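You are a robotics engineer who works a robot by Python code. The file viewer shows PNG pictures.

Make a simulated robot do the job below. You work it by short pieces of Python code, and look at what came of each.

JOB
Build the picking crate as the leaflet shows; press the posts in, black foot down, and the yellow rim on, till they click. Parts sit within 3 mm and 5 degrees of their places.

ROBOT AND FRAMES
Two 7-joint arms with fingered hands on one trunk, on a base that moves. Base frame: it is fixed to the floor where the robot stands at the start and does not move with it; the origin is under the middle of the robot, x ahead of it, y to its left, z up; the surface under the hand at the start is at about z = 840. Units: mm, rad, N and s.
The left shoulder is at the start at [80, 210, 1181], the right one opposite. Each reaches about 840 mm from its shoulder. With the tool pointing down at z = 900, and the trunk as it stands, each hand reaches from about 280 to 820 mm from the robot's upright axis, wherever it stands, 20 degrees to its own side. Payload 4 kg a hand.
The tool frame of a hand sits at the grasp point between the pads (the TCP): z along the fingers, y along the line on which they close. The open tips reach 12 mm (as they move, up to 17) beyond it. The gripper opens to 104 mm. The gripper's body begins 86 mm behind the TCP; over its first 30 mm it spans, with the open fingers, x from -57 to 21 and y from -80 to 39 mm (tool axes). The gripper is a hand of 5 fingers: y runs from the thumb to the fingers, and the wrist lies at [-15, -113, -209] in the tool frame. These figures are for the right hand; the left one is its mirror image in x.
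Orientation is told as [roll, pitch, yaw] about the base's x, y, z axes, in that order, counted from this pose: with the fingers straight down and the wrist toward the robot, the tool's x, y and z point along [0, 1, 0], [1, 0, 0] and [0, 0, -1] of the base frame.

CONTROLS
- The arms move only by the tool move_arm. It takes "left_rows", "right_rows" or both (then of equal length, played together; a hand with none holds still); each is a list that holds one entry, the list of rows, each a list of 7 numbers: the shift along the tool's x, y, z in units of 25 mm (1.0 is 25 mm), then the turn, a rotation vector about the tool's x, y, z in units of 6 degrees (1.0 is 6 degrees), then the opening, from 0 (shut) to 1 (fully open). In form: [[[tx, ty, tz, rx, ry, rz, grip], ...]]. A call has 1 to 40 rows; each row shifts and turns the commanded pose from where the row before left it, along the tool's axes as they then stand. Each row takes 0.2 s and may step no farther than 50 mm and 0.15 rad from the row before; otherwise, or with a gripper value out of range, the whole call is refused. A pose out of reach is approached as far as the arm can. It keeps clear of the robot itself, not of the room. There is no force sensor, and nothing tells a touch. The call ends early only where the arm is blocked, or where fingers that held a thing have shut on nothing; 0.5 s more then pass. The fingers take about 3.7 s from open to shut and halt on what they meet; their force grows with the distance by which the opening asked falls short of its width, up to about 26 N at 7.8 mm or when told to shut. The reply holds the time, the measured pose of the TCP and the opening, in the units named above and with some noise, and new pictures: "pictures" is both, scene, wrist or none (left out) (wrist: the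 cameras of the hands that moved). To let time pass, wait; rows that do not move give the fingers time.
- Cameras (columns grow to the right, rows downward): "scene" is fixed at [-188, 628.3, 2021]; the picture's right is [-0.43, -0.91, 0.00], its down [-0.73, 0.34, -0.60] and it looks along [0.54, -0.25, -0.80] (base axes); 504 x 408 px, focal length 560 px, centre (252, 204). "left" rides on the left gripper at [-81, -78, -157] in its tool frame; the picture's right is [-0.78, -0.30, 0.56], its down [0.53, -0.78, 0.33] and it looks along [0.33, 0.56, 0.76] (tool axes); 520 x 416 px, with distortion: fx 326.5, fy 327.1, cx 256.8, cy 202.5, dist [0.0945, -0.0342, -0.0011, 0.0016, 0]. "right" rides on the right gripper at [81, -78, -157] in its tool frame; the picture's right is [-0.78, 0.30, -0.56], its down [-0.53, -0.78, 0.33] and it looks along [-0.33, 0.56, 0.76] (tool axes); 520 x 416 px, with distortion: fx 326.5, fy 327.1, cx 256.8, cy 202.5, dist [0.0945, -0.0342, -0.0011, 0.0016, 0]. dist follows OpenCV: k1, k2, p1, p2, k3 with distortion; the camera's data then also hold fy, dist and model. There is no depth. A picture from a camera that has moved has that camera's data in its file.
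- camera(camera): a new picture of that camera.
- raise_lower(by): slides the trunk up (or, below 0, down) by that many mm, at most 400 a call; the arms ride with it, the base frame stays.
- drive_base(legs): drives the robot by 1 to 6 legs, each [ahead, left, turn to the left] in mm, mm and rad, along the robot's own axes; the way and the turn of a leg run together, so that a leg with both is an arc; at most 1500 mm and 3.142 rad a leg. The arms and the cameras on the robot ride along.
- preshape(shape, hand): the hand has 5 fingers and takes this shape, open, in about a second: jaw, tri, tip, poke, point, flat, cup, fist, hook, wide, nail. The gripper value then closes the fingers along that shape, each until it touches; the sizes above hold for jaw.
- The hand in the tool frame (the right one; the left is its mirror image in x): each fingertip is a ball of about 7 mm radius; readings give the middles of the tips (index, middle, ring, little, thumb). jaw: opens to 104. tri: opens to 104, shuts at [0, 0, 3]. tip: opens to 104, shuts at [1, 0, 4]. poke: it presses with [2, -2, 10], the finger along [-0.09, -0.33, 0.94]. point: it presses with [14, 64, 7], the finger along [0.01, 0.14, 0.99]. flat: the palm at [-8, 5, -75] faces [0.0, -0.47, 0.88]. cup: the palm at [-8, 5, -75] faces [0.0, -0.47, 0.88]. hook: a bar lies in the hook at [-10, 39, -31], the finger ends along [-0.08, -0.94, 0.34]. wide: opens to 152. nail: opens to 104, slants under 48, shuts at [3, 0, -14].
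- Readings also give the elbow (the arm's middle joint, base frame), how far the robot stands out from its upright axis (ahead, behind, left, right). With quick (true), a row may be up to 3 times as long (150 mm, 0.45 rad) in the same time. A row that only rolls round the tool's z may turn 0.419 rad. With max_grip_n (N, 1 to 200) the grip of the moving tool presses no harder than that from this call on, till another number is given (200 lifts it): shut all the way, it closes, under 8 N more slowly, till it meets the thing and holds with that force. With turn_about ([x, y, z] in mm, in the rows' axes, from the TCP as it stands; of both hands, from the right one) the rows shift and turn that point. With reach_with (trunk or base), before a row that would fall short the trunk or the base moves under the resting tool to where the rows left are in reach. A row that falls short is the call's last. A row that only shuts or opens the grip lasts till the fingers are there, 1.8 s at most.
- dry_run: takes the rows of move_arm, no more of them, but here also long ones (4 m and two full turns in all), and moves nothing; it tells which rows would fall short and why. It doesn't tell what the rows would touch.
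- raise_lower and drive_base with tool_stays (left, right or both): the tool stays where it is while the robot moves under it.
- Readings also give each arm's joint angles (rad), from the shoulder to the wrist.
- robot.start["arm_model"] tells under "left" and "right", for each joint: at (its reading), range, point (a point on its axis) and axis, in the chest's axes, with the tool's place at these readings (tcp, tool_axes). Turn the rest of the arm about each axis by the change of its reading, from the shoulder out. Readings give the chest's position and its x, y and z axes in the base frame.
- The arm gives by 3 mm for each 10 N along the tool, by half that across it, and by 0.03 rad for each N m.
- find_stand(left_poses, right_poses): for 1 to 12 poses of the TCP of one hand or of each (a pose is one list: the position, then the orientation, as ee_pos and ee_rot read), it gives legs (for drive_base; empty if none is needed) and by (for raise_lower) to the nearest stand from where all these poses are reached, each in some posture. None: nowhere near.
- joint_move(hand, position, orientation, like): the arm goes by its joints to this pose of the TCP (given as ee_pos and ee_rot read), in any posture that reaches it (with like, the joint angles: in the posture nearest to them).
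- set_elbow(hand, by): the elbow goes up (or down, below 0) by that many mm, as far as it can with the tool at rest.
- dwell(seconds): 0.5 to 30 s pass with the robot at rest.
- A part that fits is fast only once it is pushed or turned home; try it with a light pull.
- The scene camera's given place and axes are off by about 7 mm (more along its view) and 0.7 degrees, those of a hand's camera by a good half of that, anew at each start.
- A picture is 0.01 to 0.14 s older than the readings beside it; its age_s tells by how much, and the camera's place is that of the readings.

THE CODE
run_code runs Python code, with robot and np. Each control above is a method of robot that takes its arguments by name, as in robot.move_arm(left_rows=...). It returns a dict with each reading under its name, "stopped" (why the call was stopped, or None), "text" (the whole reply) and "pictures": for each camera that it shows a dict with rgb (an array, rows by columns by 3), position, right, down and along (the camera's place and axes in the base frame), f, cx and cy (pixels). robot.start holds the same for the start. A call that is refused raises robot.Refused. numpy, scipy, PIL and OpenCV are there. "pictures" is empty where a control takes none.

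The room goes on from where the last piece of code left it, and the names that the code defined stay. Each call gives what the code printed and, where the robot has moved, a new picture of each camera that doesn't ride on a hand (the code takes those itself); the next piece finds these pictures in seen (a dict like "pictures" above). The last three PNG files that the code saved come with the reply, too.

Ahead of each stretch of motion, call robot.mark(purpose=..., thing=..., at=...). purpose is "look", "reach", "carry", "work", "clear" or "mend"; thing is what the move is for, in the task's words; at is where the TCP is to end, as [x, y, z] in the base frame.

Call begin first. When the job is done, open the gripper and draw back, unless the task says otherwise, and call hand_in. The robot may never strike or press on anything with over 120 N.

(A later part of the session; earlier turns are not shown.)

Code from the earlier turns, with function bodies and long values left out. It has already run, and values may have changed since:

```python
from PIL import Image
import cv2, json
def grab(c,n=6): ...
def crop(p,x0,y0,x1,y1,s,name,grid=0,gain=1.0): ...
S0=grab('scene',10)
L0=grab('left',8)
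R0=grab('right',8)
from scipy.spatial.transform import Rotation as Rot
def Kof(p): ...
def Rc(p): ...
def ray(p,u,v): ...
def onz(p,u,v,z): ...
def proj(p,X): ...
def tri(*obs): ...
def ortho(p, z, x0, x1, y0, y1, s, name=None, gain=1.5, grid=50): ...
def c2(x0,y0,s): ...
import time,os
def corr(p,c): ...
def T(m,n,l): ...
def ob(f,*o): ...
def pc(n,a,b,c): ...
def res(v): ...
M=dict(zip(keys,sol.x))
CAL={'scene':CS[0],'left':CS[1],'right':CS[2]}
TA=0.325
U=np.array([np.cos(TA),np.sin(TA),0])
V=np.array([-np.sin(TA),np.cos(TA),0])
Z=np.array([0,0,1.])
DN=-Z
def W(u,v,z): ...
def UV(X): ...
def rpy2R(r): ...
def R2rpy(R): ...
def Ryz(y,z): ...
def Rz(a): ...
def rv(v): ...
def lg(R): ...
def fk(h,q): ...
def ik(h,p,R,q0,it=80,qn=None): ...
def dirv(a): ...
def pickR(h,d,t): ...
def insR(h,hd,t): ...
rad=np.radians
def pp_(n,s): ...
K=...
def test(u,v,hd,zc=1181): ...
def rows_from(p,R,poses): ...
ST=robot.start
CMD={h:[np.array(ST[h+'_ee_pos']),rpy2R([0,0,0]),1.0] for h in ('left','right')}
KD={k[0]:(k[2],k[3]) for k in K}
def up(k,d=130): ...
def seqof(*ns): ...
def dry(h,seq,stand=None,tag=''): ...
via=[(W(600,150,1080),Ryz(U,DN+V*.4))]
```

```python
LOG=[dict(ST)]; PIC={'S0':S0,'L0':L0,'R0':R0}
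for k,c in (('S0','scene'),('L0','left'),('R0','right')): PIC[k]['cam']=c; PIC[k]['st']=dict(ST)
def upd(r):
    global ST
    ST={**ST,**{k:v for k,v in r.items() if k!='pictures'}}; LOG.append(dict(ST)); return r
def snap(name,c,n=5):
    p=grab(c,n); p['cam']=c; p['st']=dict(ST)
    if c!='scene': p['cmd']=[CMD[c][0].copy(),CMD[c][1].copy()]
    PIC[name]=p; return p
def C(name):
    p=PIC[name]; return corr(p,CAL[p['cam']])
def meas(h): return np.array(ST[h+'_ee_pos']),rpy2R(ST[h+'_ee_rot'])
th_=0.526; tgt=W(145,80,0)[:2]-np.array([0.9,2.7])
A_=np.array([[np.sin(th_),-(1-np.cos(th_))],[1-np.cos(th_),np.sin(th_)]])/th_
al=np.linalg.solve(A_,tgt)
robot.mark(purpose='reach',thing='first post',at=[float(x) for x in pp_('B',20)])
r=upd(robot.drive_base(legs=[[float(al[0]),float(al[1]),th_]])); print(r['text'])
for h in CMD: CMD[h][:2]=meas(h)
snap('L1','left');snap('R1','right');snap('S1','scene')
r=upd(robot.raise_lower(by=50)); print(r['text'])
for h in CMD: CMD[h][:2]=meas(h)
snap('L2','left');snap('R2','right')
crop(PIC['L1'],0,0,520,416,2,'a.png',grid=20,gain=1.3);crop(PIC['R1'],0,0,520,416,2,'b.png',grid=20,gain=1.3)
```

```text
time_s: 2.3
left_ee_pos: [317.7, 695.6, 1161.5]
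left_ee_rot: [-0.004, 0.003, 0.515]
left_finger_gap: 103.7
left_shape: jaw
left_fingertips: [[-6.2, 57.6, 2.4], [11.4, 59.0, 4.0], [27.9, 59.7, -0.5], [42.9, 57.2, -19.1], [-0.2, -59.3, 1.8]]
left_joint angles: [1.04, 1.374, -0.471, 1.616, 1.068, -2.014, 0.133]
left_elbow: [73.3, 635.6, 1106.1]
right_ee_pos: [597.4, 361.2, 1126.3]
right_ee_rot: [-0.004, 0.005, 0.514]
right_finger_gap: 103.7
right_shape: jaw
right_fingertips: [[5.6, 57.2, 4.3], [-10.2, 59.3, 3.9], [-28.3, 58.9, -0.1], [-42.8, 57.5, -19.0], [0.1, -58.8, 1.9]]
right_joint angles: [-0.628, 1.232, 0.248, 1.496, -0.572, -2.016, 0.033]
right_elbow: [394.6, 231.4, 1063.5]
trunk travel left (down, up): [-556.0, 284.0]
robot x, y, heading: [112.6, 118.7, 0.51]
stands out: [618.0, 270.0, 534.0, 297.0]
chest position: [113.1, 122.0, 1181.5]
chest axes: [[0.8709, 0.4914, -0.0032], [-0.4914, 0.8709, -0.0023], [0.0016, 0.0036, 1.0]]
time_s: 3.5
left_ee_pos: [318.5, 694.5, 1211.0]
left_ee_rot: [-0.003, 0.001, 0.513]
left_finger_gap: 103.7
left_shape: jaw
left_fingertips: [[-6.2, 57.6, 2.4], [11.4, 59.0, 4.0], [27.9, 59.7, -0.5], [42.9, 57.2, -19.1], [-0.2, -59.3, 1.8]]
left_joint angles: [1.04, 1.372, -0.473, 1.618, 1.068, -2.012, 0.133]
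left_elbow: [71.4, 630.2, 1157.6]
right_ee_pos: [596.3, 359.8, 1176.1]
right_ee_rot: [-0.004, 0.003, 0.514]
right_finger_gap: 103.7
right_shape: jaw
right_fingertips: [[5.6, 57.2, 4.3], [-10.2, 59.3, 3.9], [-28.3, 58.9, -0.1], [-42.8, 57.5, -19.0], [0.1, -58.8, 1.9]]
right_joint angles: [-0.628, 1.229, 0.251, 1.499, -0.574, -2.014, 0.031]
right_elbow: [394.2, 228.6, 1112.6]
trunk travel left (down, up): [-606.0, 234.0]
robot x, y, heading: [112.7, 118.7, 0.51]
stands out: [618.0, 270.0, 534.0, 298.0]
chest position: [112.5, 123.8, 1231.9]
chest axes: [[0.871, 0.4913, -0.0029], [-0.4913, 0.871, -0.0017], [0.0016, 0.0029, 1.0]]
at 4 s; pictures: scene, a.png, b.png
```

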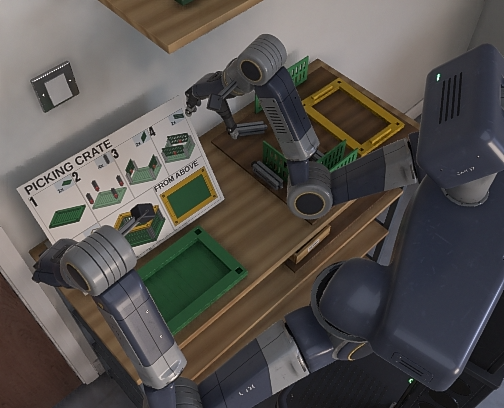

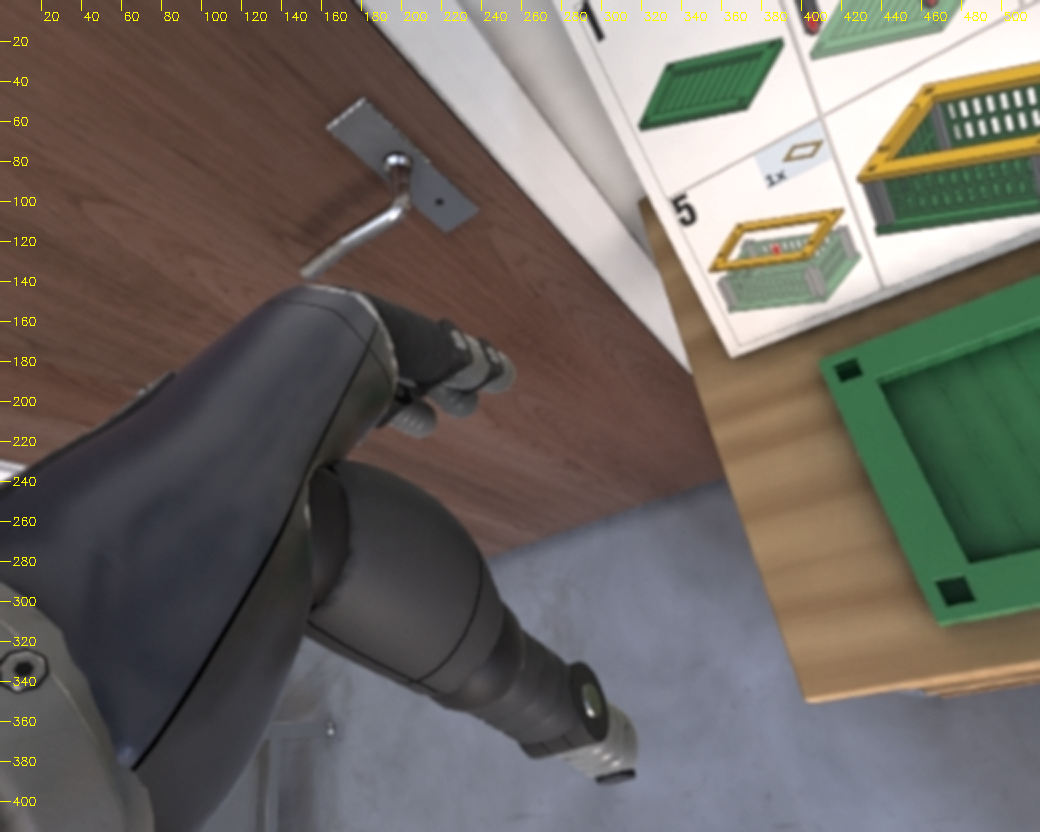

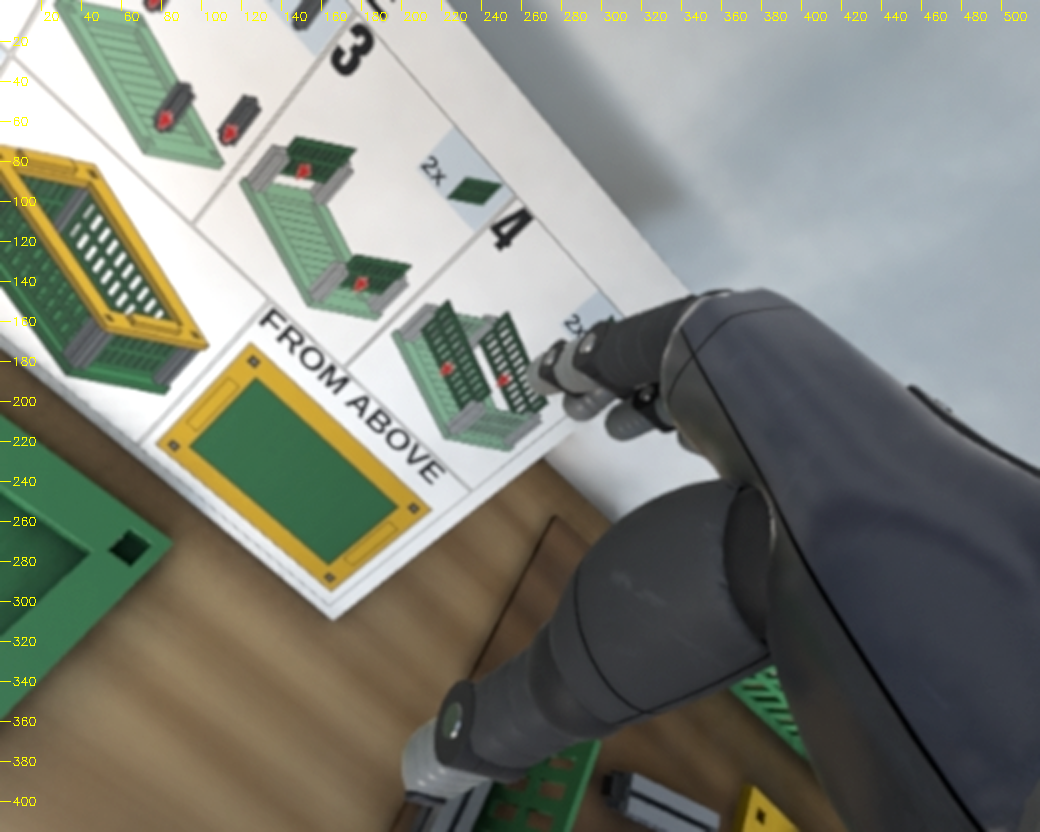

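```python
from scipy.ndimage import gaussian_filter1d
def plan(h,wps,vmax=42,wmax=0.13,blend=25,n=None,ease=True):
    """wps: (p,R,grip) ; smooth path, sampled to rows"""
    ks=[tuple(CMD[h])]
    for w in wps:
        w=list(w)+[None]*(3-len(w)); ks.append((np.array(w[0],float) if w[0] is not None else ks[-1][0],w[1] if w[1] is not None else ks[-1][1],w[2] if w[2] is not None else ks[-1][2]))
    D=[];ds=0.02
    for a,b in zip(ks[:-1],ks[1:]):
        w=lg(a[1].T@b[1]); L=max(np.linalg.norm(b[0]-a[0])/vmax,np.linalg.norm(w)/wmax,ds); m=int(np.ceil(L/ds))
        for s in np.arange(m)/m: D.append(np.r_[a[0]+(b[0]-a[0])*s,Rot.from_matrix(a[1]@rv(w*s)).as_quat(),a[2]+(b[2]-a[2])*s])
    D.append(np.r_[ks[-1][0],Rot.from_matrix(ks[-1][1]).as_quat(),ks[-1][2]]); D=np.array(D)
    for i in range(1,len(D)):
        if D[i,3:7]@D[i-1,3:7]<0: D[i,3:7]*=-1
    sg=blend/vmax/ds
    if blend>0 and len(ks)>2:
        k=min(len(D)-1,int(4*sg)); E=np.r_[2*D[0]-D[k:0:-1],D,2*D[-1]-D[-2:-k-2:-1]]; D2=gaussian_filter1d(E,sg,axis=0,mode='nearest')[k:k+len(D)]; D2[0]=D[0];D2[-1]=D[-1];D=D2
    L=(len(D)-1)*ds
    def wts(n):
        w=np.ones(n)
        if ease and n>=3: w[0]=.5; w[-1]=.4
        if ease and n>=6: w[1]=.85; w[-2]=.75
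        return w
    if n is None:
        n=1
        while wts(n).sum()<L-1e-6: n+=1
    s=np.cumsum(wts(n)); s=s/s[-1]*(len(D)-1); out=[]
    for x in s:
        i=min(int(x),len(D)-2); d=D[i]+(D[i+1]-D[i])*(x-i); out.append((d[:3],Rot.from_quat(d[3:7]).as_matrix(),float(np.clip(d[7],0,1))))
    return out
def show(h):
    p,R=meas(h); print(h,'t',ST['time_s'],'stop',ST['stopped'],'UV',UV(p).round(1),'err',UV(p-CMD[h][0]).round(1),'rot mrad',(UV(lg(R@CMD[h][1].T))*1000).round(0),'gap',ST[h+'_finger_gap'],'elbow',UV(ST[h+'_elbow']).round(),'chest z',ST['chest position'][2],'\n  q',ST[h+'_joint angles'],'\n  tips',ST[h+'_fingertips'])
def go(test=False,grip_n=None,quiet=False,**kw):
    hs={h:kw.pop(h) for h in ('left','right') if h in kw}
    ps={h:plan(h,w,**kw) for h,w in hs.items()}; n=max(len(p) for p in ps.values())
    for h in hs:
        if len(ps[h])<n: ps[h]=plan(h,hs[h],**{**kw,'n':n})
    return play(ps,test,grip_n,quiet)
def play(ps,test=False,grip_n=None,quiet=False):
    a={h+'_rows':[rows_from(CMD[h][0],CMD[h][1],ps[h])] for h in ps}
    t=robot.dry_run(**a)['text']
    if test: print(len(next(iter(ps.values()))),'rows:',t.split('\n')[0]); return ps
    if 'every row' not in t: raise RuntimeError(t)
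    if grip_n is not None: a['max_grip_n']=grip_n
    r=upd(robot.move_arm(**a))
    for h in ps: CMD[h]=list(ps[h][-1])
    if not quiet or r['stopped']:
        for h in ps: show(h)
    if r['stopped']:
        print(r['text'])
        for h in ps: CMD[h][:2]=meas(h)
        raise RuntimeError('stopped')
    return r
def mark(p,t,at): robot.mark(purpose=p,thing=t,at=[float(x) for x in at])
pB,RB=KD['pickB']
mark('reach','first post',pB)
r=upd(robot.preshape(shape='tri',hand='right')); show('right')
go(right=[(W(735,-130,1090),None if False else rv(lg(RB@CMD['right'][1].T)*.8)@CMD['right'][1],0.6),(pB+Z*90,RB,0.48)])
snap('R3','right'); crop(PIC['R3'],0,0,520,416,2.5,'a.png',grid=20,gain=1.5)
for k in ['R0','R1','R2','R3','L0','L1','L2']:
    p=PIC[k];h=p['cam'];R=rpy2R(p['st'][h+'_ee_rot']);print(k,R.T@(p['position']-p['st'][h+'_ee_pos']),lg(R.T@Rc(p))*1000)
```

```text
right t 4.4 stop None UV [ 679.5  150.5 1176.4] err [-0.4 -0.1  0.3] rot mrad [0. 0. 0.] gap 102.0 elbow [ 447.   91. 1113.] chest z 1231.9 
  q [-0.628, 1.23, 0.25, 1.499, -0.574, -2.016, 0.033] 
  tips [[9.1, 56.7, 2.7], [-8.9, 59.8, 4.1], [-24.7, -8.2, -49.9], [-37.5, -8.0, -55.8], [-0.7, -59.4, 2.3]]
right t 7.9 stop None UV [ 751.5 -203.1  951.1] err [ 0.3 -0.2  1.1] rot mrad [ 1.  2. -1.] gap 50.1 elbow [ 514.  -74. 1070.] chest z 1230.7 
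  q [0.099, 1.035, 1.157, 1.258, -0.15, -1.794, -0.894] 
  tips [[8.7, 32.1, 4.0], [-9.2, 32.0, 3.5], [-24.5, -7.4, -56.2], [-36.2, -8.3, -61.7], [0.1, -33.2, 3.7]]
R0 [  82.69  -78.57 -157.23] [-672.03  673.5  2506.39]
R1 [  82.45  -80.2  -157.63] [-674.38  675.22 2507.51]
R2 [  81.89  -77.67 -157.4 ] [-673.18  674.04 2506.73]
R3 [  80.92  -78.35 -155.83] [-674.49  671.17 2504.06]
L0 [ -80.85  -77.03 -156.3 ] [ -677.59  -672.14 -2507.38]
L1 [ -81.46  -77.13 -157.04] [ -673.88  -670.98 -2506.06]
L2 [ -81.54  -76.7  -157.08] [ -672.94  -670.92 -2508.15]
at 8 s; pictures: scene, a.png
```

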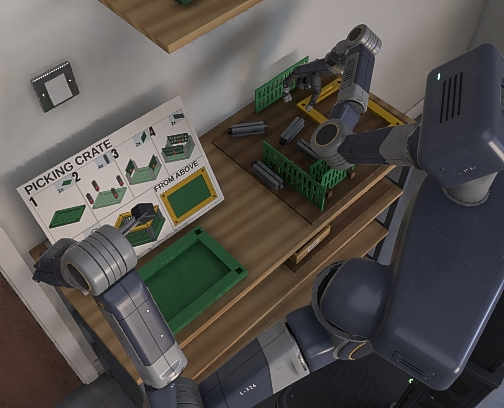

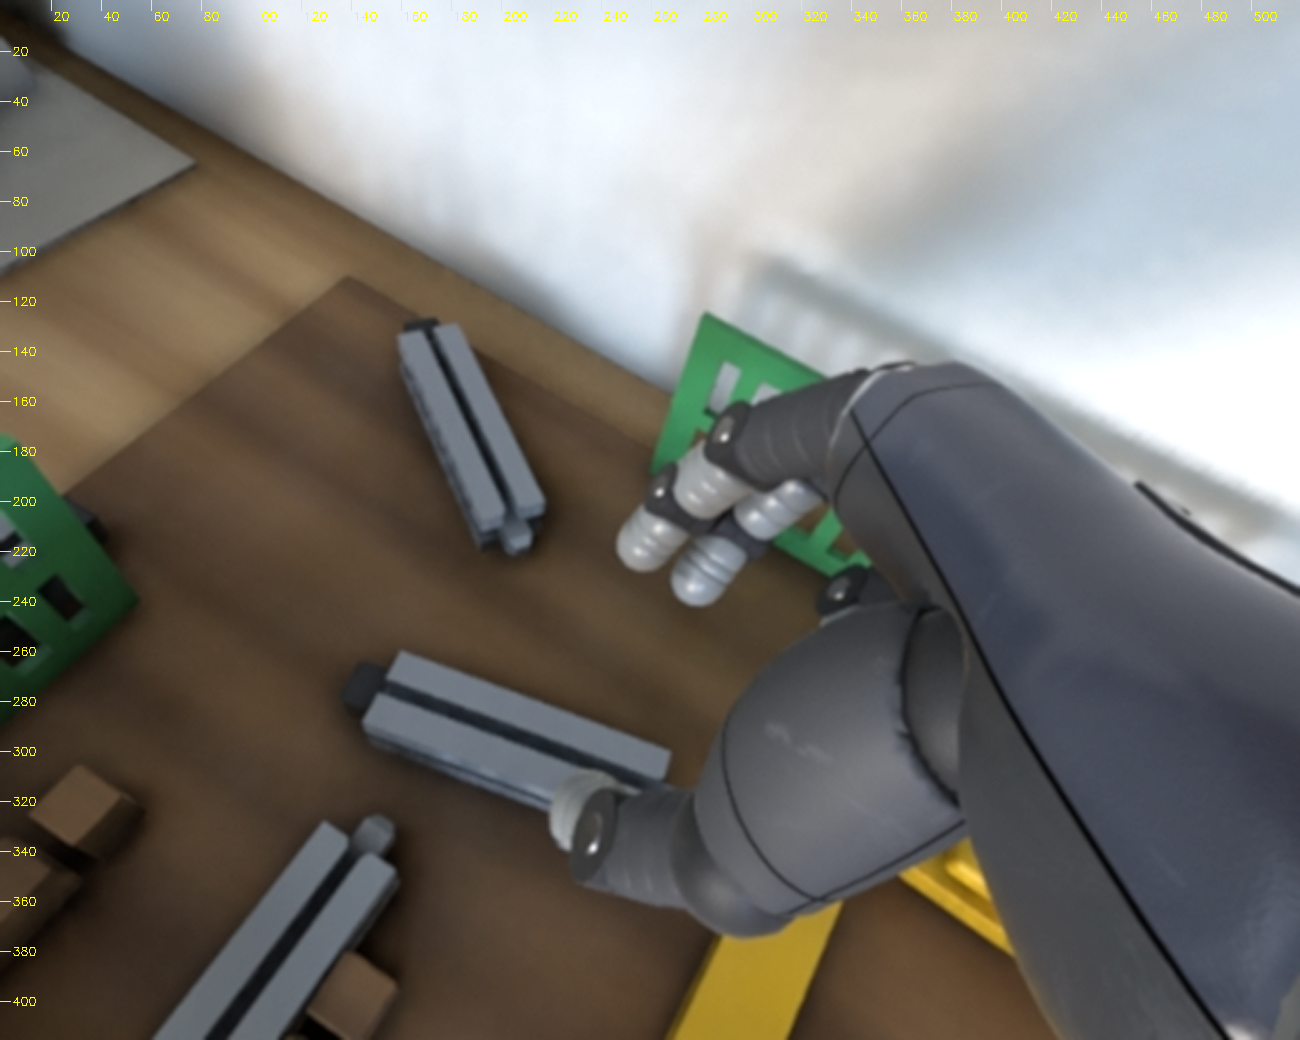

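```python
snap('R3','right',12)
def multi(items,name,gain=2.0):
    ims=[]
    for (pn,x0,y0,w,h,s) in items:
        crop(PIC[pn],x0,y0,x0+w,y0+h,s,'/tmp/t.png',grid=10,gain=gain); ims.append(np.array(Image.open('/tmp/t.png')))
    H=max(i.shape[0] for i in ims); Image.fromarray(np.concatenate([np.pad(i,((0,H-i.shape[0]),(0,4),(0,0))) for i in ims],1)).save(name)
multi([('R3',128,252,55,55,9),('R3',115,315,55,55,9),('R3',175,180,55,55,9)],'a.png',2.2)
snap('S3','scene',8); crop(PIC['S3'],200,50,400,230,6,'b.png',grid=10,gain=1.6)
```

```text
at 8 s; pictures: t.png, a.png, b.png
```

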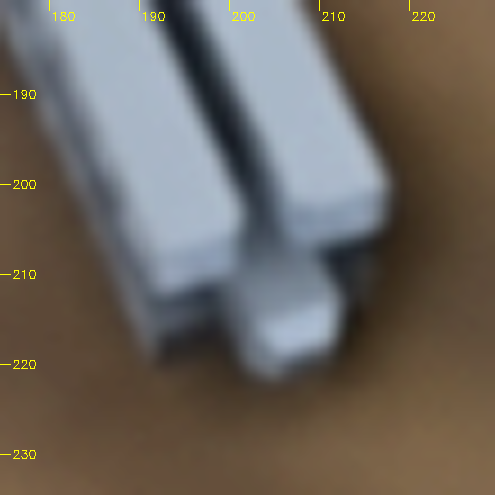

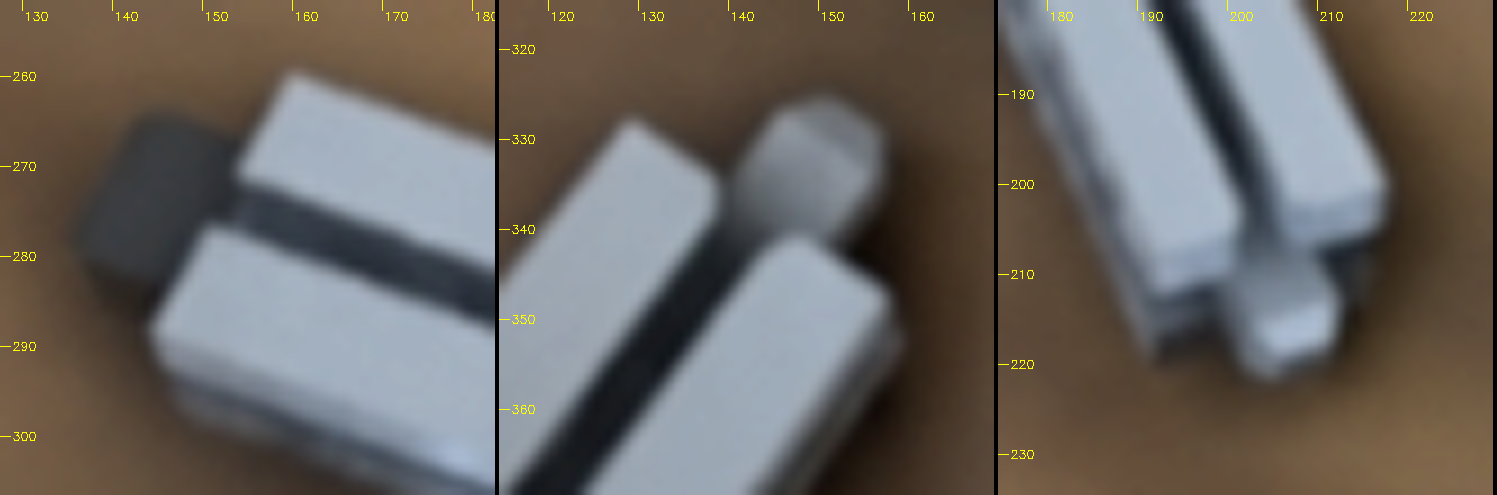

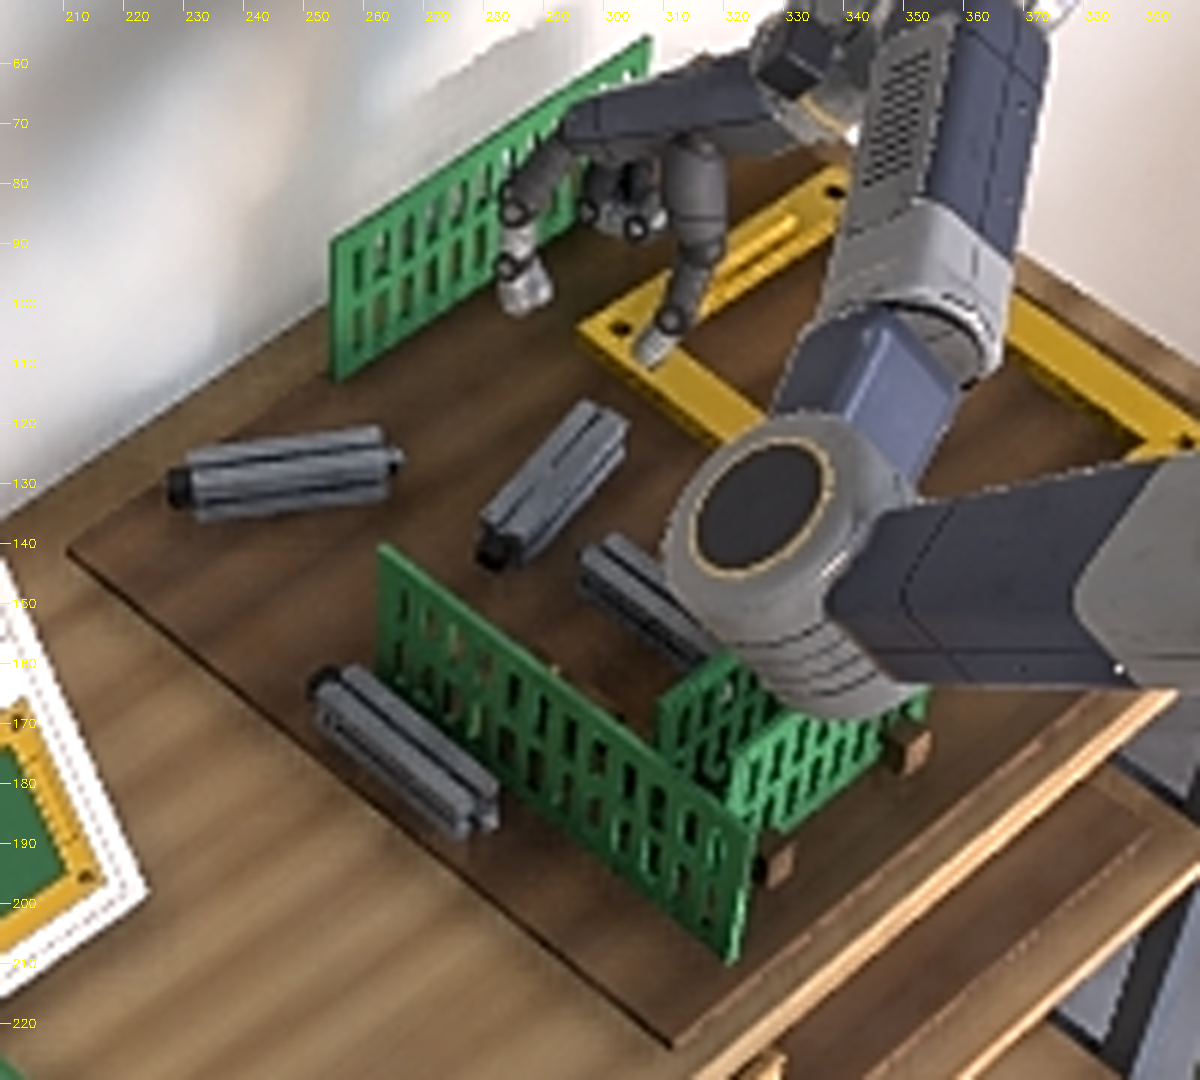

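```python
def multi(items,name,gain=2.0,src=None):
    ims=[]
    for (pn,x0,y0,w,h,s) in items:
        a=np.clip(PIC[pn]['rgb'].astype(float)*gain,0,255).astype(np.uint8)
        ims.append(cv2.resize(a[y0:y0+h,x0:x0+w],None,fx=s,fy=s,interpolation=cv2.INTER_CUBIC))
    cat(ims,name)
def cat(ims,name):
    H=max(i.shape[0] for i in ims); Image.fromarray(np.concatenate([np.pad(i,((0,H-i.shape[0]),(0,4),(0,0))) for i in ims],1)).save(name)
# ---- shapes: boxes (lo,hi,colour)
def boxes(kind,m):
    B=[]
    if kind=='post': # local z: foot -> peg, origin at the middle of the body
        w,g,l=m['pw'],m['gw'],m['pl']
        for sx in(-1,1):
            for sy in(-1,1): B.append([min(sx*g,sx*w),min(sy*g,sy*w),-l,max(sx*g,sx*w),max(sy*g,sy*w),l,0])
        B.append([-5,-5,-l,5,5,l,0]); f=m['fw'];q=m['qw']
        B.append([-f,-f,-l-m['fl'],f,f,-l,1]); B.append([-q,-q,l,q,q,l+m['ql'],2])
    elif kind in('base','rim'): # origin at the top's middle; x short, y long
        k=kind[0]; a,b=m['hb'],m['ha']; o,i,h,t=m[k+'o'],m[k+'i'],m[k+'h'],m[k+'t']; c=3 if k=='b' else 4
        for s in(-1,1):
            def bx(x0,x1,y0,y1,z0=-t,z1=0): B.append([min(x0,x1),min(y0,y1),z0,max(x0,x1),max(y0,y1),z1,c])
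            bx(s*(a+h),s*(a+o),-b-o,b+o); bx(s*(a-i),s*(a-h),-b-o,b+o); bx(s*(a-h),s*(a+h),-b+h,b-h)
            bx(-a+i,a-i,s*(b-i),s*(b+o))
            for s2 in(-1,1): bx(s*(a-h),s*(a+h),s2*(b+h),s2*(b+o))
            if k=='r': bx(-m['hl'],m['hl'],s*(b-m['hw']),s*(b+m['hw']),0,m['hh'])
        if k=='b': B.append([-a+i,-b+i,-t,a-i,b-i,-m['bd'],c])
    elif kind in('long','short'): # origin: middle of the lower edge
        L=m['LL'] if kind=='long' else m['SL']; B.append([-m['th'],-L,0,m['th'],L,m['PH'],5])
    elif kind=='mat': B.append([-m['mw'],-m['ml'],-m['mt'],m['mw'],m['ml'],0,6])
    elif kind=='rack':
        for s in(-1,1): B.append([-m['kl'],s*m['kw']-m['kb'],0,m['kl'],s*m['kw']+m['kb'],m['kh'],7])
    return np.array(B,float)
G=dict(pw=12,gw=2.5,pl=46,fw=7,fl=11,qw=5,ql=9,ha=115.3,hb=75.2,bo=15,bi=15,bh=7.5,bt=15,bd=10,ro=15,ri=15,rh=5,rt=12,hl=40,hw=5,hh=10,LL=109,SL=69,th=2,PH=90.5,mw=194.5,ml=229.8,mt=3,kl=77.7,kw=45.3,kb=7.7,kh=23.4,zm=842.8,zb=855,ebh=0,ebs=0)
SIG={k:2. for k in G}; SIG.update(zm=4,zb=5,ebh=.2,ebs=.2,mt=1,th=.5,gw=.5); PRI=dict(G)
def setp(k,v,s): G[k]=PRI[k]=float(v); SIG[k]=s
OBJ={}
def flat(name,kind,x,y,a,zf,R0=np.eye(3),s=8):
    setp(name+'.x',x,s);setp(name+'.y',y,s);setp(name+'.a',a,.05)
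    OBJ[name]=(kind,lambda m,pn=None:(np.array([m[name+'.x'],m[name+'.y'],zf(m)]),rv([0,0,m[name+'.a']])@R0))
Rlie=np.array([[0,0,1],[0,1,0],[-1,0,0.]]).T
for n in 'ABCD': flat(n,'post',M[n+'x'],M[n+'y'],M[n+'a'],lambda m:m['zm']+m['pw'],Rlie)
for n,k in zip('FNPQK',['long','long','short','short','rack']): flat(n,k,M[n+'x'],M[n+'y'],M[n+'a'],lambda m:m['zm'])
flat('mat','mat',M['mx'],M['my'],M['ma'],lambda m:m['zm']); flat('rim','rim',M['rx'],M['ry'],M['ra']+np.pi/2,lambda m:m['zm']+m['rt']); flat('base','base',M['bx'],M['by'],M['ba'],lambda m:m['zb'])
for c in CAL:
    for i in range(6): setp(f'{c}.{i}',0,([5,5,9,.009,.009,.009] if c=='scene' else [2.5,2.5,4,.005,.005,.005])[i]); G[f'{c}.{i}']=CAL[c][i]
def v6(m,n): return np.array([m[f'{n}.{i}'] for i in range(6)])
def mounts():
    out={}
    for h in('left','right'):
        ts=[];rs=[]
        for p in PIC.values():
            if p['cam']==h:
                R=rpy2R(p['st'][h+'_ee_rot']); ts.append(R.T@(p['position']-p['st'][h+'_ee_pos'])); rs.append(lg(R.T@Rc(p)))
        out[h]=(np.mean(ts,0),rv(np.mean(rs,0)))
    return out
MNT=mounts(); MNT['right']=(np.array([81.3,-78.3,-157.]),MNT['right'][1]); MNT['left']=(np.array([-81.3,-77.6,-157.]),MNT['left'][1])
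def tool0(pn,h):
    p=PIC[pn]
    if ('t0',h) not in p:
        t=np.array(p['st'][h+'_ee_pos']); R=rpy2R(p['st'][h+'_ee_rot'])
        q=[x for x in PIC.values() if x['cam']==h and x['st']['time_s']==p['st']['time_s']]
        if q:
            q=q[0]; R2=Rc(q)@MNT[h][1].T; t2=q['position']-R2@MNT[h][0]; R=rv(lg(R2@R.T)/2)@R; t=(t+t2)/2
        p[('t0',h)]=(t,R)
    return p[('t0',h)]
def tkey(pn,h): return 'T%s%.1f'%(h[0],PIC[pn]['st']['time_s'])
def tool(m,pn,h):
    t,R=tool0(pn,h); k=tkey(pn,h)
    if k+'.0' not in G:
        for i in range(6): setp(f'{k}.{i}',0,.4 if i<3 else .001); m[f'{k}.{i}']=0.
    d=v6(m,k); return t+d[:3],rv(d[3:])@R
def camof(m,pn):
    p=PIC[pn]; c=p['cam']; d=v6(m,c)
    if c=='scene':
        if 'Rc' not in p: p['Rc']=Rc(p)
        t,R=p['position'],p['Rc']
    else: t,R=tool(m,pn,c); t,R=t+R@MNT[c][0],R@MNT[c][1]
    return t+R@d[:3],R@rv(d[3:])
def C(pn):
    q=dict(PIC[pn]); t,R=camof(G,pn); q['position']=t; q['right'],q['down'],q['along']=R.T; return q
def prj(p,Y):
    D=p.get('dist',np.zeros(5)); z=np.maximum(Y[:,2],1); x=Y[:,0]/z; y=Y[:,1]/z; r2=x*x+y*y; rc=np.minimum(r2,2)
    k=1+D[0]*rc+D[1]*rc*rc
    return np.stack([p['f']*(x*k+2*D[2]*x*y+D[3]*(r2+2*x*x))+p['cx'],p.get('fy',p['f'])*(y*k+D[2]*(r2+2*y*y)+2*D[3]*x*y)+p['cy']],1)
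def caps(st,h):
    t=np.array(st[h+'_ee_pos']);R=rpy2R(st[h+'_ee_rot']);s=1 if h=='right' else -1
    f=lambda x,y,z:t+R@np.array([s*x,y,z]); ch=np.array(st['chest position']);a=st['robot x, y, heading'][2]
    sh=ch+Rz(a)@np.array([77,-210*s,0]);el=np.array(st[h+'_elbow']);wr=f(-15,-113,-209)
    L=[(sh,el,75),(el,wr,58),(wr,f(-15,-60,-130),48),(f(0,-60,-130),f(0,20,-80),27),(f(-35,-60,-130),f(-35,20,-80),27),(f(81,-78,-157),f(85,-85,-170),26),(f(81,-78,-157),f(0,-80,-160),14),(sh,ch+Z*250,150)]
    tips=[t+R@np.array(x) for x in st[h+'_fingertips']]
    for i,x in enumerate((8,-10,-28,-45)): mid=(f(x,35,-75)+tips[i])/2+R[:,1]*10; L+=[(f(x,25,-75),mid,13),(mid,tips[i],11)]
    L+=[(f(0,-45,-110),(f(0,-55,-110)+tips[4])/2,22),((f(0,-55,-110)+tips[4])/2,tips[4],15)]
    return L
def rmask(pn):
    p=PIC[pn]
    if 'mask' in p: return p['mask']
    H,Wd=p['rgb'].shape[:2]; mk=np.zeros((H,Wd),np.uint8); t,R=camof(G,pn)
    for h in('left','right'):
        if h==p['cam']:
            mi=(lambda P:np.array(P,float)) if h=='right' else (lambda P:np.array(P,float)*[-1,1]+[521,-3])
            tt,RR=tool(G,pn,h); tp=prj(p,(np.array(p['st'][h+'_fingertips'])@RR.T+tt-t)@R)
            cv2.fillPoly(mk,[mi([(525,232),(455,186),(385,138),(350,140),(325,160),(322,235),(290,262),(276,300),(276,365),(300,381),(335,368),(392,340),(405,420),(525,420)]).astype(np.int32)],1)
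            cir=np.array([[np.cos(a),np.sin(a)] for a in np.arange(0,6.28,.4)])
            cv2.fillPoly(mk,[cv2.convexHull(np.concatenate([mi([(345,142),(345,240),(283,158),(255,185)])]+[x+15*cir for x in tp[:4]]).astype(np.int32))],1)
            cv2.fillPoly(mk,[cv2.convexHull(np.concatenate([mi([(290,290),(290,378)]),tp[4]+21*cir,tp[4]+(mi([(10,22)])-mi([(0,0)]))+21*cir]).astype(np.int32))],1)
        else:
            for a,b,r in caps(p['st'],h):
                Y=(a+(b-a)*np.linspace(0,1,14)[:,None]-t)@R
                for y,uv in zip(Y,prj(p,Y)):
                    if y[2]>40 and np.abs(uv).max()<3000: cv2.circle(mk,(int(uv[0]),int(uv[1])),int(r*p['f']/y[2]*np.linalg.norm(y)/y[2]+1),1,-1)
    mk[:3]=1;mk[-3:]=1;mk[:,:3]=1;mk[:,-3:]=1; p['mask']=mk; return mk
def cast(o,D,objs):
    best=np.full(len(D),1e6); idn=np.full(len(D),-1)
    for j,(t,R,B) in enumerate(objs):
        oo=(o-t)@R; dd=D@R; dd=np.where(np.abs(dd)<1e-9,1e-9,dd)
        for b in B:
            t1=(b[:3]-oo)/dd;t2=(b[3:6]-oo)/dd;tn=np.minimum(t1,t2);a=tn.max(1);z=np.maximum(t1,t2).min(1)
            ok=(a<z)&(a>0)&(a<best-1e-6); best[ok]=a[ok]; idn[ok]=j*100+int(b[6])*10+tn.argmax(1)[ok]
    return best,idn
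from scipy.ndimage import map_coordinates
SEE={}
def samples(pn,step=3.):
    p=PIC[pn]; t,R=camof(G,pn); names=SEE[pn]; objs=[(*OBJ[n.lstrip('~')][1](G,pn),boxes(OBJ[n.lstrip('~')][0],G)) for n in names]; mk=rmask(pn); H,Wd=mk.shape; out={}
    for n,(ot,oR,B) in zip(names,objs):
        if n[0]=='~': continue
        bi=[];fr=[];ax=[]
        for i,b in enumerate(B):
            dist=np.linalg.norm(ot+oR@((b[:3]+b[3:6])/2)-t); px=dist/p['f']
            for a in range(3):
                L=b[3+a]-b[a]; mg=1.8*px
                if L<2*mg: continue
                k=max(1,int((L-2*mg)/px/(step if L>40 else step*.6)/(2 if L>160 else 1))); s=(mg+(L-2*mg)*(np.arange(k)+.5)/k)/L
                for c1 in(0,1):
                    for c2_ in(0,1):
                        f=np.zeros((k,3));f[:,a]=s;f[:,(a+1)%3]=c1;f[:,(a+2)%3]=c2_
                        if b[6]==1: f=f[f[:,2]>.3]
                        if b[6]==2: f=f[f[:,2]<.6]
                        fr.append(f);bi+=[i]*len(f);ax+=[a]*len(f)
        fr=np.concatenate(fr);bi=np.array(bi);ax=np.array(ax)
        X=(B[bi,:3]+(B[bi,3:6]-B[bi,:3])*fr)@oR.T+ot; Y=(X-t)@R; uv=prj(p,Y)
        ok=(Y[:,2]>30)&(uv[:,0]>0)&(uv[:,0]<Wd-1)&(uv[:,1]>0)&(uv[:,1]<H-1); ok[ok]=mk[uv[ok,1].round().astype(int),uv[ok,0].round().astype(int)]==0
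        fr,bi,ax,X,uv=fr[ok],bi[ok],ax[ok],X[ok],uv[ok]
        if not len(X): continue
        E=oR.T[ax]; d=X-t; L=np.linalg.norm(d,axis=1); d/=L[:,None]; nn=np.cross(d,E); sn=np.linalg.norm(nn,axis=1); nn/=sn[:,None]
        e=.15/p['f']; d1,i1=cast(t,d+nn*e,objs); d2,i2=cast(t,d-nn*e,objs)
        ok=(np.minimum(d1,d2)>L*(1-6*e)-.3)&((i1!=i2)|(np.abs(d1-d2)>4))&(sn>.25)
        cr=(i1//10==i2//10)&(np.abs(d1-d2)<4)
        e=1.6/p['f']; _,j1=cast(t,d+nn*e,objs); _,j2=cast(t,d-nn*e,objs)
        ok&=~(cr&((j1//10!=i1//10)|(j2//10!=i2//10)))
        tg=prj(p,(X+E*.5-t)@R)-uv; tg/=np.linalg.norm(tg,axis=1)[:,None]+1e-9
        if ok.any(): out[n]=dict(fr=fr[ok],bi=bi[ok],uv=uv[ok],n=np.stack([-tg[ok,1],tg[ok,0]],1),cr=cr[ok])
    return out
def match(pn,rng):
    p=PIC[pn]; S=samples(pn); im=p['f32']; o=np.arange(-rng-1.5,rng+1.51,.25)
    for n,s in S.items():
        tg=np.stack([s['n'][:,1],-s['n'][:,0]],1); pr=0
        for k in(-.8,0,.8):
            P=s['uv'][:,None]+s['n'][:,None]*o[None,:,None]+tg[:,None]*k
            pr=pr+cv2.remap(im.astype(np.float32),P[...,0].astype(np.float32),P[...,1].astype(np.float32),cv2.INTER_CUBIC,borderMode=cv2.BORDER_REPLICATE)/3
        g3=gaussian_filter1d(pr,2.2,axis=1,order=1,mode='nearest')*4; g=np.linalg.norm(g3,axis=2)
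        pk=np.zeros_like(g); pk[:,1:-1]=(g[:,1:-1]>=g[:,:-2])&(g[:,1:-1]>g[:,2:])
        sc_=pk*np.sqrt(g)*np.exp(-.5*(o/(rng*.8))**2)*(np.abs(o)<=rng); i=sc_.argmax(1).clip(1,len(o)-2); r=np.arange(len(i))
        a,b,c=g[r,i-1],g[r,i],g[r,i+1]; off=o[i]+.25*.5*(a-c)/np.minimum(a-2*b+c,-1e-6)
        ok=(sc_.max(1)>0)&(b>4); s['tg']=s['uv']+s['n']*off[:,None]; s['w']=np.clip(b/16,.2,1)*np.where(s['cr'],.6,1)
        s['pol']=np.clip(g3[r,i].sum(1)*2.5/(pr[r,i].sum(1)+1),-1,1)
        for k in list(s): s[k]=s[k][ok]
    return {n:s for n,s in S.items() if len(s['w'])>2}
class Trk(dict):
    def __getitem__(s,k): s.used.add(k); return dict.__getitem__(s,k)
def gres(m,pn,n,s):
    p=PIC[pn]; t,R=camof(m,pn); ot,oR=OBJ[n][1](m,pn); B=boxes(OBJ[n][0],m)[s['bi']]
    uv=prj(p,((B[:,:3]+(B[:,3:6]-B[:,:3])*s['fr'])@oR.T+ot-t)@R)
    return ((uv-s['tg'])*s['n']).sum(1)+m['ebs' if p['cam']=='scene' else 'ebh']*s['pol']
EXTRA=[]
def fit(pics,free,rngs=(4,2.5,1.5,1.2),verbose=True,extra=None):
    global COV,LAST
    isf=free if callable(free) else (lambda k:any(k==f or k.startswith(f+'.') or (f=='T' and k[0]=='T') for f in free))
    for rng in rngs:
        LAST={pn:match(pn,rng) for pn in pics}; gs=[]
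        for pn in pics:
            for n,s in LAST[pn].items(): gs.append(((lambda pn,n,s:lambda m:gres(m,pn,n,s))(pn,n,s),s['w']/.6,pn+':'+n))
        for f in (EXTRA if extra is None else extra): gs.append((f,None,'x'))
        deps=[]
        for f,w,_ in gs: f(G); m=Trk(G);m.used=set();f(m);deps.append([k for k in m.used if isf(k)])
        ks=sorted(set(sum(deps,[]))); ix={k:i for i,k in enumerate(ks)}; sg=np.array([SIG[k] for k in ks]); Js=[]
        for (f,w,_),dp in zip(gs,deps):
            r0=np.atleast_1d(f(G)); J=np.zeros((len(r0),len(dp)))
            for j,k in enumerate(dp):
                v=G[k];h=SIG[k]*1e-3;G[k]=v+h;J[:,j]=(f(G)-r0)*1e3;G[k]=v
            Js.append((r0,J,np.array([ix[k] for k in dp],int)))
        x0=np.array([(G[k]-PRI[k])/SIG[k] for k in ks]); dx=np.zeros(len(ks))
        for it in range(6):
            A=np.eye(len(ks));b=-x0.copy()
            for (f,w,_),(r0,J,ii) in zip(gs,Js):
                if not len(ii): continue
                r=r0+J@dx[ii]; ww=np.ones(len(r)) if w is None else w*w/(1+(r/(.28*rng))**2)
                A[np.ix_(ii,ii)]+=J.T@(J*ww[:,None]); b[ii]-=J.T@(ww*r0)
            dx=np.linalg.solve(A,b)
        for k,d in zip(ks,dx*sg): G[k]+=d
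    COV=dict(zip(ks,np.sqrt(np.diag(np.linalg.inv(A)))*sg))
    if verbose: print(' '.join('%s(%d %.2f)'%(nm,len(r0),np.median(np.abs(f(G)))) for (f,w,nm),(r0,J,ii) in zip(gs,Js)))
def over(pn,x0=0,y0=0,w=520,h=416,s=2.5,gain=1.6,name=None,mask=False):
    p=PIC[pn]; a=np.clip(p['rgb'].astype(float)*gain,0,255)
    if mask: a[rmask(pn)>0]*=[1,.6,.6]
    x0=max(0,int(x0));y0=max(0,int(y0))
    a=cv2.resize(a.astype(np.uint8)[y0:y0+h,x0:x0+w],None,fx=s,fy=s,interpolation=cv2.INTER_CUBIC)
    for n,q in samples(pn,2.).items():
        for uv in q['uv']: cv2.circle(a,(int(((uv[0]-x0+.5)*s-.5)*16),int(((uv[1]-y0+.5)*s-.5)*16)),14,(255,0,0),-1,cv2.LINE_AA,4)
    if name: Image.fromarray(a).save(name)
    return a
def pr(*ks):
    print(', '.join('%s=%.*f(%.*f)'%(k,4 if SIG[k]<.15 else 2,G[k],4 if SIG[k]<.15 else 2,COV.get(k,0)) for k in G if any(k==x or k.startswith(x+'.') for x in ks)))
SHP=[k for k in G if '.' not in k]
ALL0=list('ABCDFNPQK')+['mat','rim','base']
for pn in PIC: SEE[pn]=list(ALL0)
t0=time.time(); fit(['S0','S1','S3','L0','L1','L2','R0','R1','R2','R3'],lambda k:'.' in k,rngs=(5,3),verbose=False)
fit(['S0','S1','S3','L0','L1','L2','R0','R1','R2','R3'],lambda k:True,rngs=(2.5,2,1.5,1.2)); print(time.time()-t0)
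pr(*SHP);pr('scene','left','right');pr(*ALL0)
over('R3',name='a.png',mask=True);over('R0',name='b.png',mask=True);over('L0',name='c.png',mask=True);
```

```text
S0:B(20 0.27) S0:C(25 0.08) S0:D(7 0.08) S0:F(38 0.10) S0:N(13 0.39) S0:P(35 0.14) S0:Q(34 0.16) S0:K(39 0.23) S0:mat(49 0.05) S0:rim(210 0.09) S0:base(110 0.13) S1:A(3 0.19) S1:D(30 0.15) S1:F(14 0.15) S1:N(9 0.32) S1:P(17 0.10) S1:K(3 0.03) S1:mat(28 0.07) S1:rim(131 0.10) S1:base(131 0.11) S3:A(66 0.14) S3:B(54 0.24) S3:C(10 0.12) S3:D(50 0.13) S3:F(22 0.11) S3:N(12 0.53) S3:P(10 0.54) S3:Q(7 1.06) S3:K(16 0.55) S3:mat(25 0.06) S3:rim(11 0.06) S3:base(126 0.11) L0:A(112 0.15) L0:B(57 0.14) L0:D(93 0.18) L0:K(9 0.34) L0:mat(34 0.24) L0:base(102 0.08) L1:base(111 0.07) L2:base(101 0.08) R0:A(127 0.07) R0:B(132 0.10) R0:C(66 0.11) R0:D(29 0.68) R0:F(53 0.06) R0:N(7 0.62) R0:P(114 0.10) R0:Q(120 0.07) R0:K(90 0.15) R0:mat(43 0.13) R0:rim(324 0.16) R1:B(51 0.12) R1:F(6 0.03) R1:mat(29 0.29) R1:rim(13 0.09) R1:base(62 0.07) R2:B(48 0.07) R2:D(14 0.19) R2:F(11 0.07) R2:mat(39 0.34) R2:rim(19 0.12) R2:base(55 0.08) R3:A(194 0.18) R3:B(172 0.09) R3:C(105 0.09) R3:D(6 0.93) R3:F(36 0.09) R3:K(55 0.26) R3:mat(52 0.23) R3:rim(39 0.13)
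5.358364105224609
pw=12.02(0.04), gw=2.54(0.06), pl=45.59(0.16), fw=7.06(0.22), fl=11.00(2.00), qw=4.49(0.15), ql=9.00(2.00), ha=115.10(0.21), hb=75.16(0.17), bo=14.92(0.12), bi=11.98(0.12), bh=7.32(0.11), bt=16.81(0.78), bd=12.64(0.60), ro=14.80(0.16), ri=11.85(0.16), rh=5.21(0.29), rt=11.77(0.34), hl=40.28(0.68), hw=5.57(0.16), hh=11.03(0.41), LL=108.35(0.31), SL=68.49(0.20), th=2.06(0.08), PH=90.08(0.34), mw=192.70(0.41), ml=229.81(0.43), mt=7.00(0.59), kl=77.96(0.18), kw=45.16(0.13), kb=7.71(0.10), kh=21.72(0.44), zm=848.16(1.12), zb=856.15(1.35), ebh=-0.27(0.05), ebs=-0.05(0.03)
scene.0=-1.62(1.94), scene.1=0.52(2.15), scene.2=1.37(2.41), scene.3=-0.0123(0.0013), scene.4=-0.0031(0.0014), scene.5=-0.0023(0.0013), left.0=-1.49(1.41), left.1=0.89(1.20), left.2=-6.20(1.18), left.3=0.0074(0.0018), left.4=0.0014(0.0023), left.5=-0.0019(0.0014), right.0=-0.10(1.30), right.1=-0.92(1.17), right.2=0.61(1.00), right.3=-0.0027(0.0010), right.4=0.0005(0.0013), right.5=-0.0017(0.0013)
A.x=822.12(1.33), A.y=176.46(1.02), A.a=1.3018(0.0024), B.x=762.95(1.28), B.y=65.81(1.01), B.a=2.1037(0.0024), C.x=667.60(1.18), C.y=55.77(0.92), C.a=3.4633(0.0030), D.x=646.56(1.20), D.y=199.12(0.87), D.a=0.3171(0.0046), F.x=913.95(1.49), F.y=23.70(1.19), F.a=0.3244(0.0026), N.x=597.21(1.39), N.y=151.96(1.00), N.a=0.3382(0.0100), P.x=591.06(1.09), P.y=54.78(0.88), P.a=0.3257(0.0028), Q.x=553.08(1.07), Q.y=41.93(0.91), Q.a=0.3256(0.0023), K.x=610.04(1.11), K.y=61.20(0.88), K.a=0.3274(0.0020), mat.x=725.63(1.28), mat.y=6.13(1.05), mat.a=0.3232(0.0017), rim.x=751.19(1.35), rim.y=-116.09(1.12), rim.a=1.8466(0.0019), base.x=453.24(0.97), base.y=517.57(0.79), base.a=0.3200(0.0015)
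at 8 s; pictures: a.png, b.png, c.png
```

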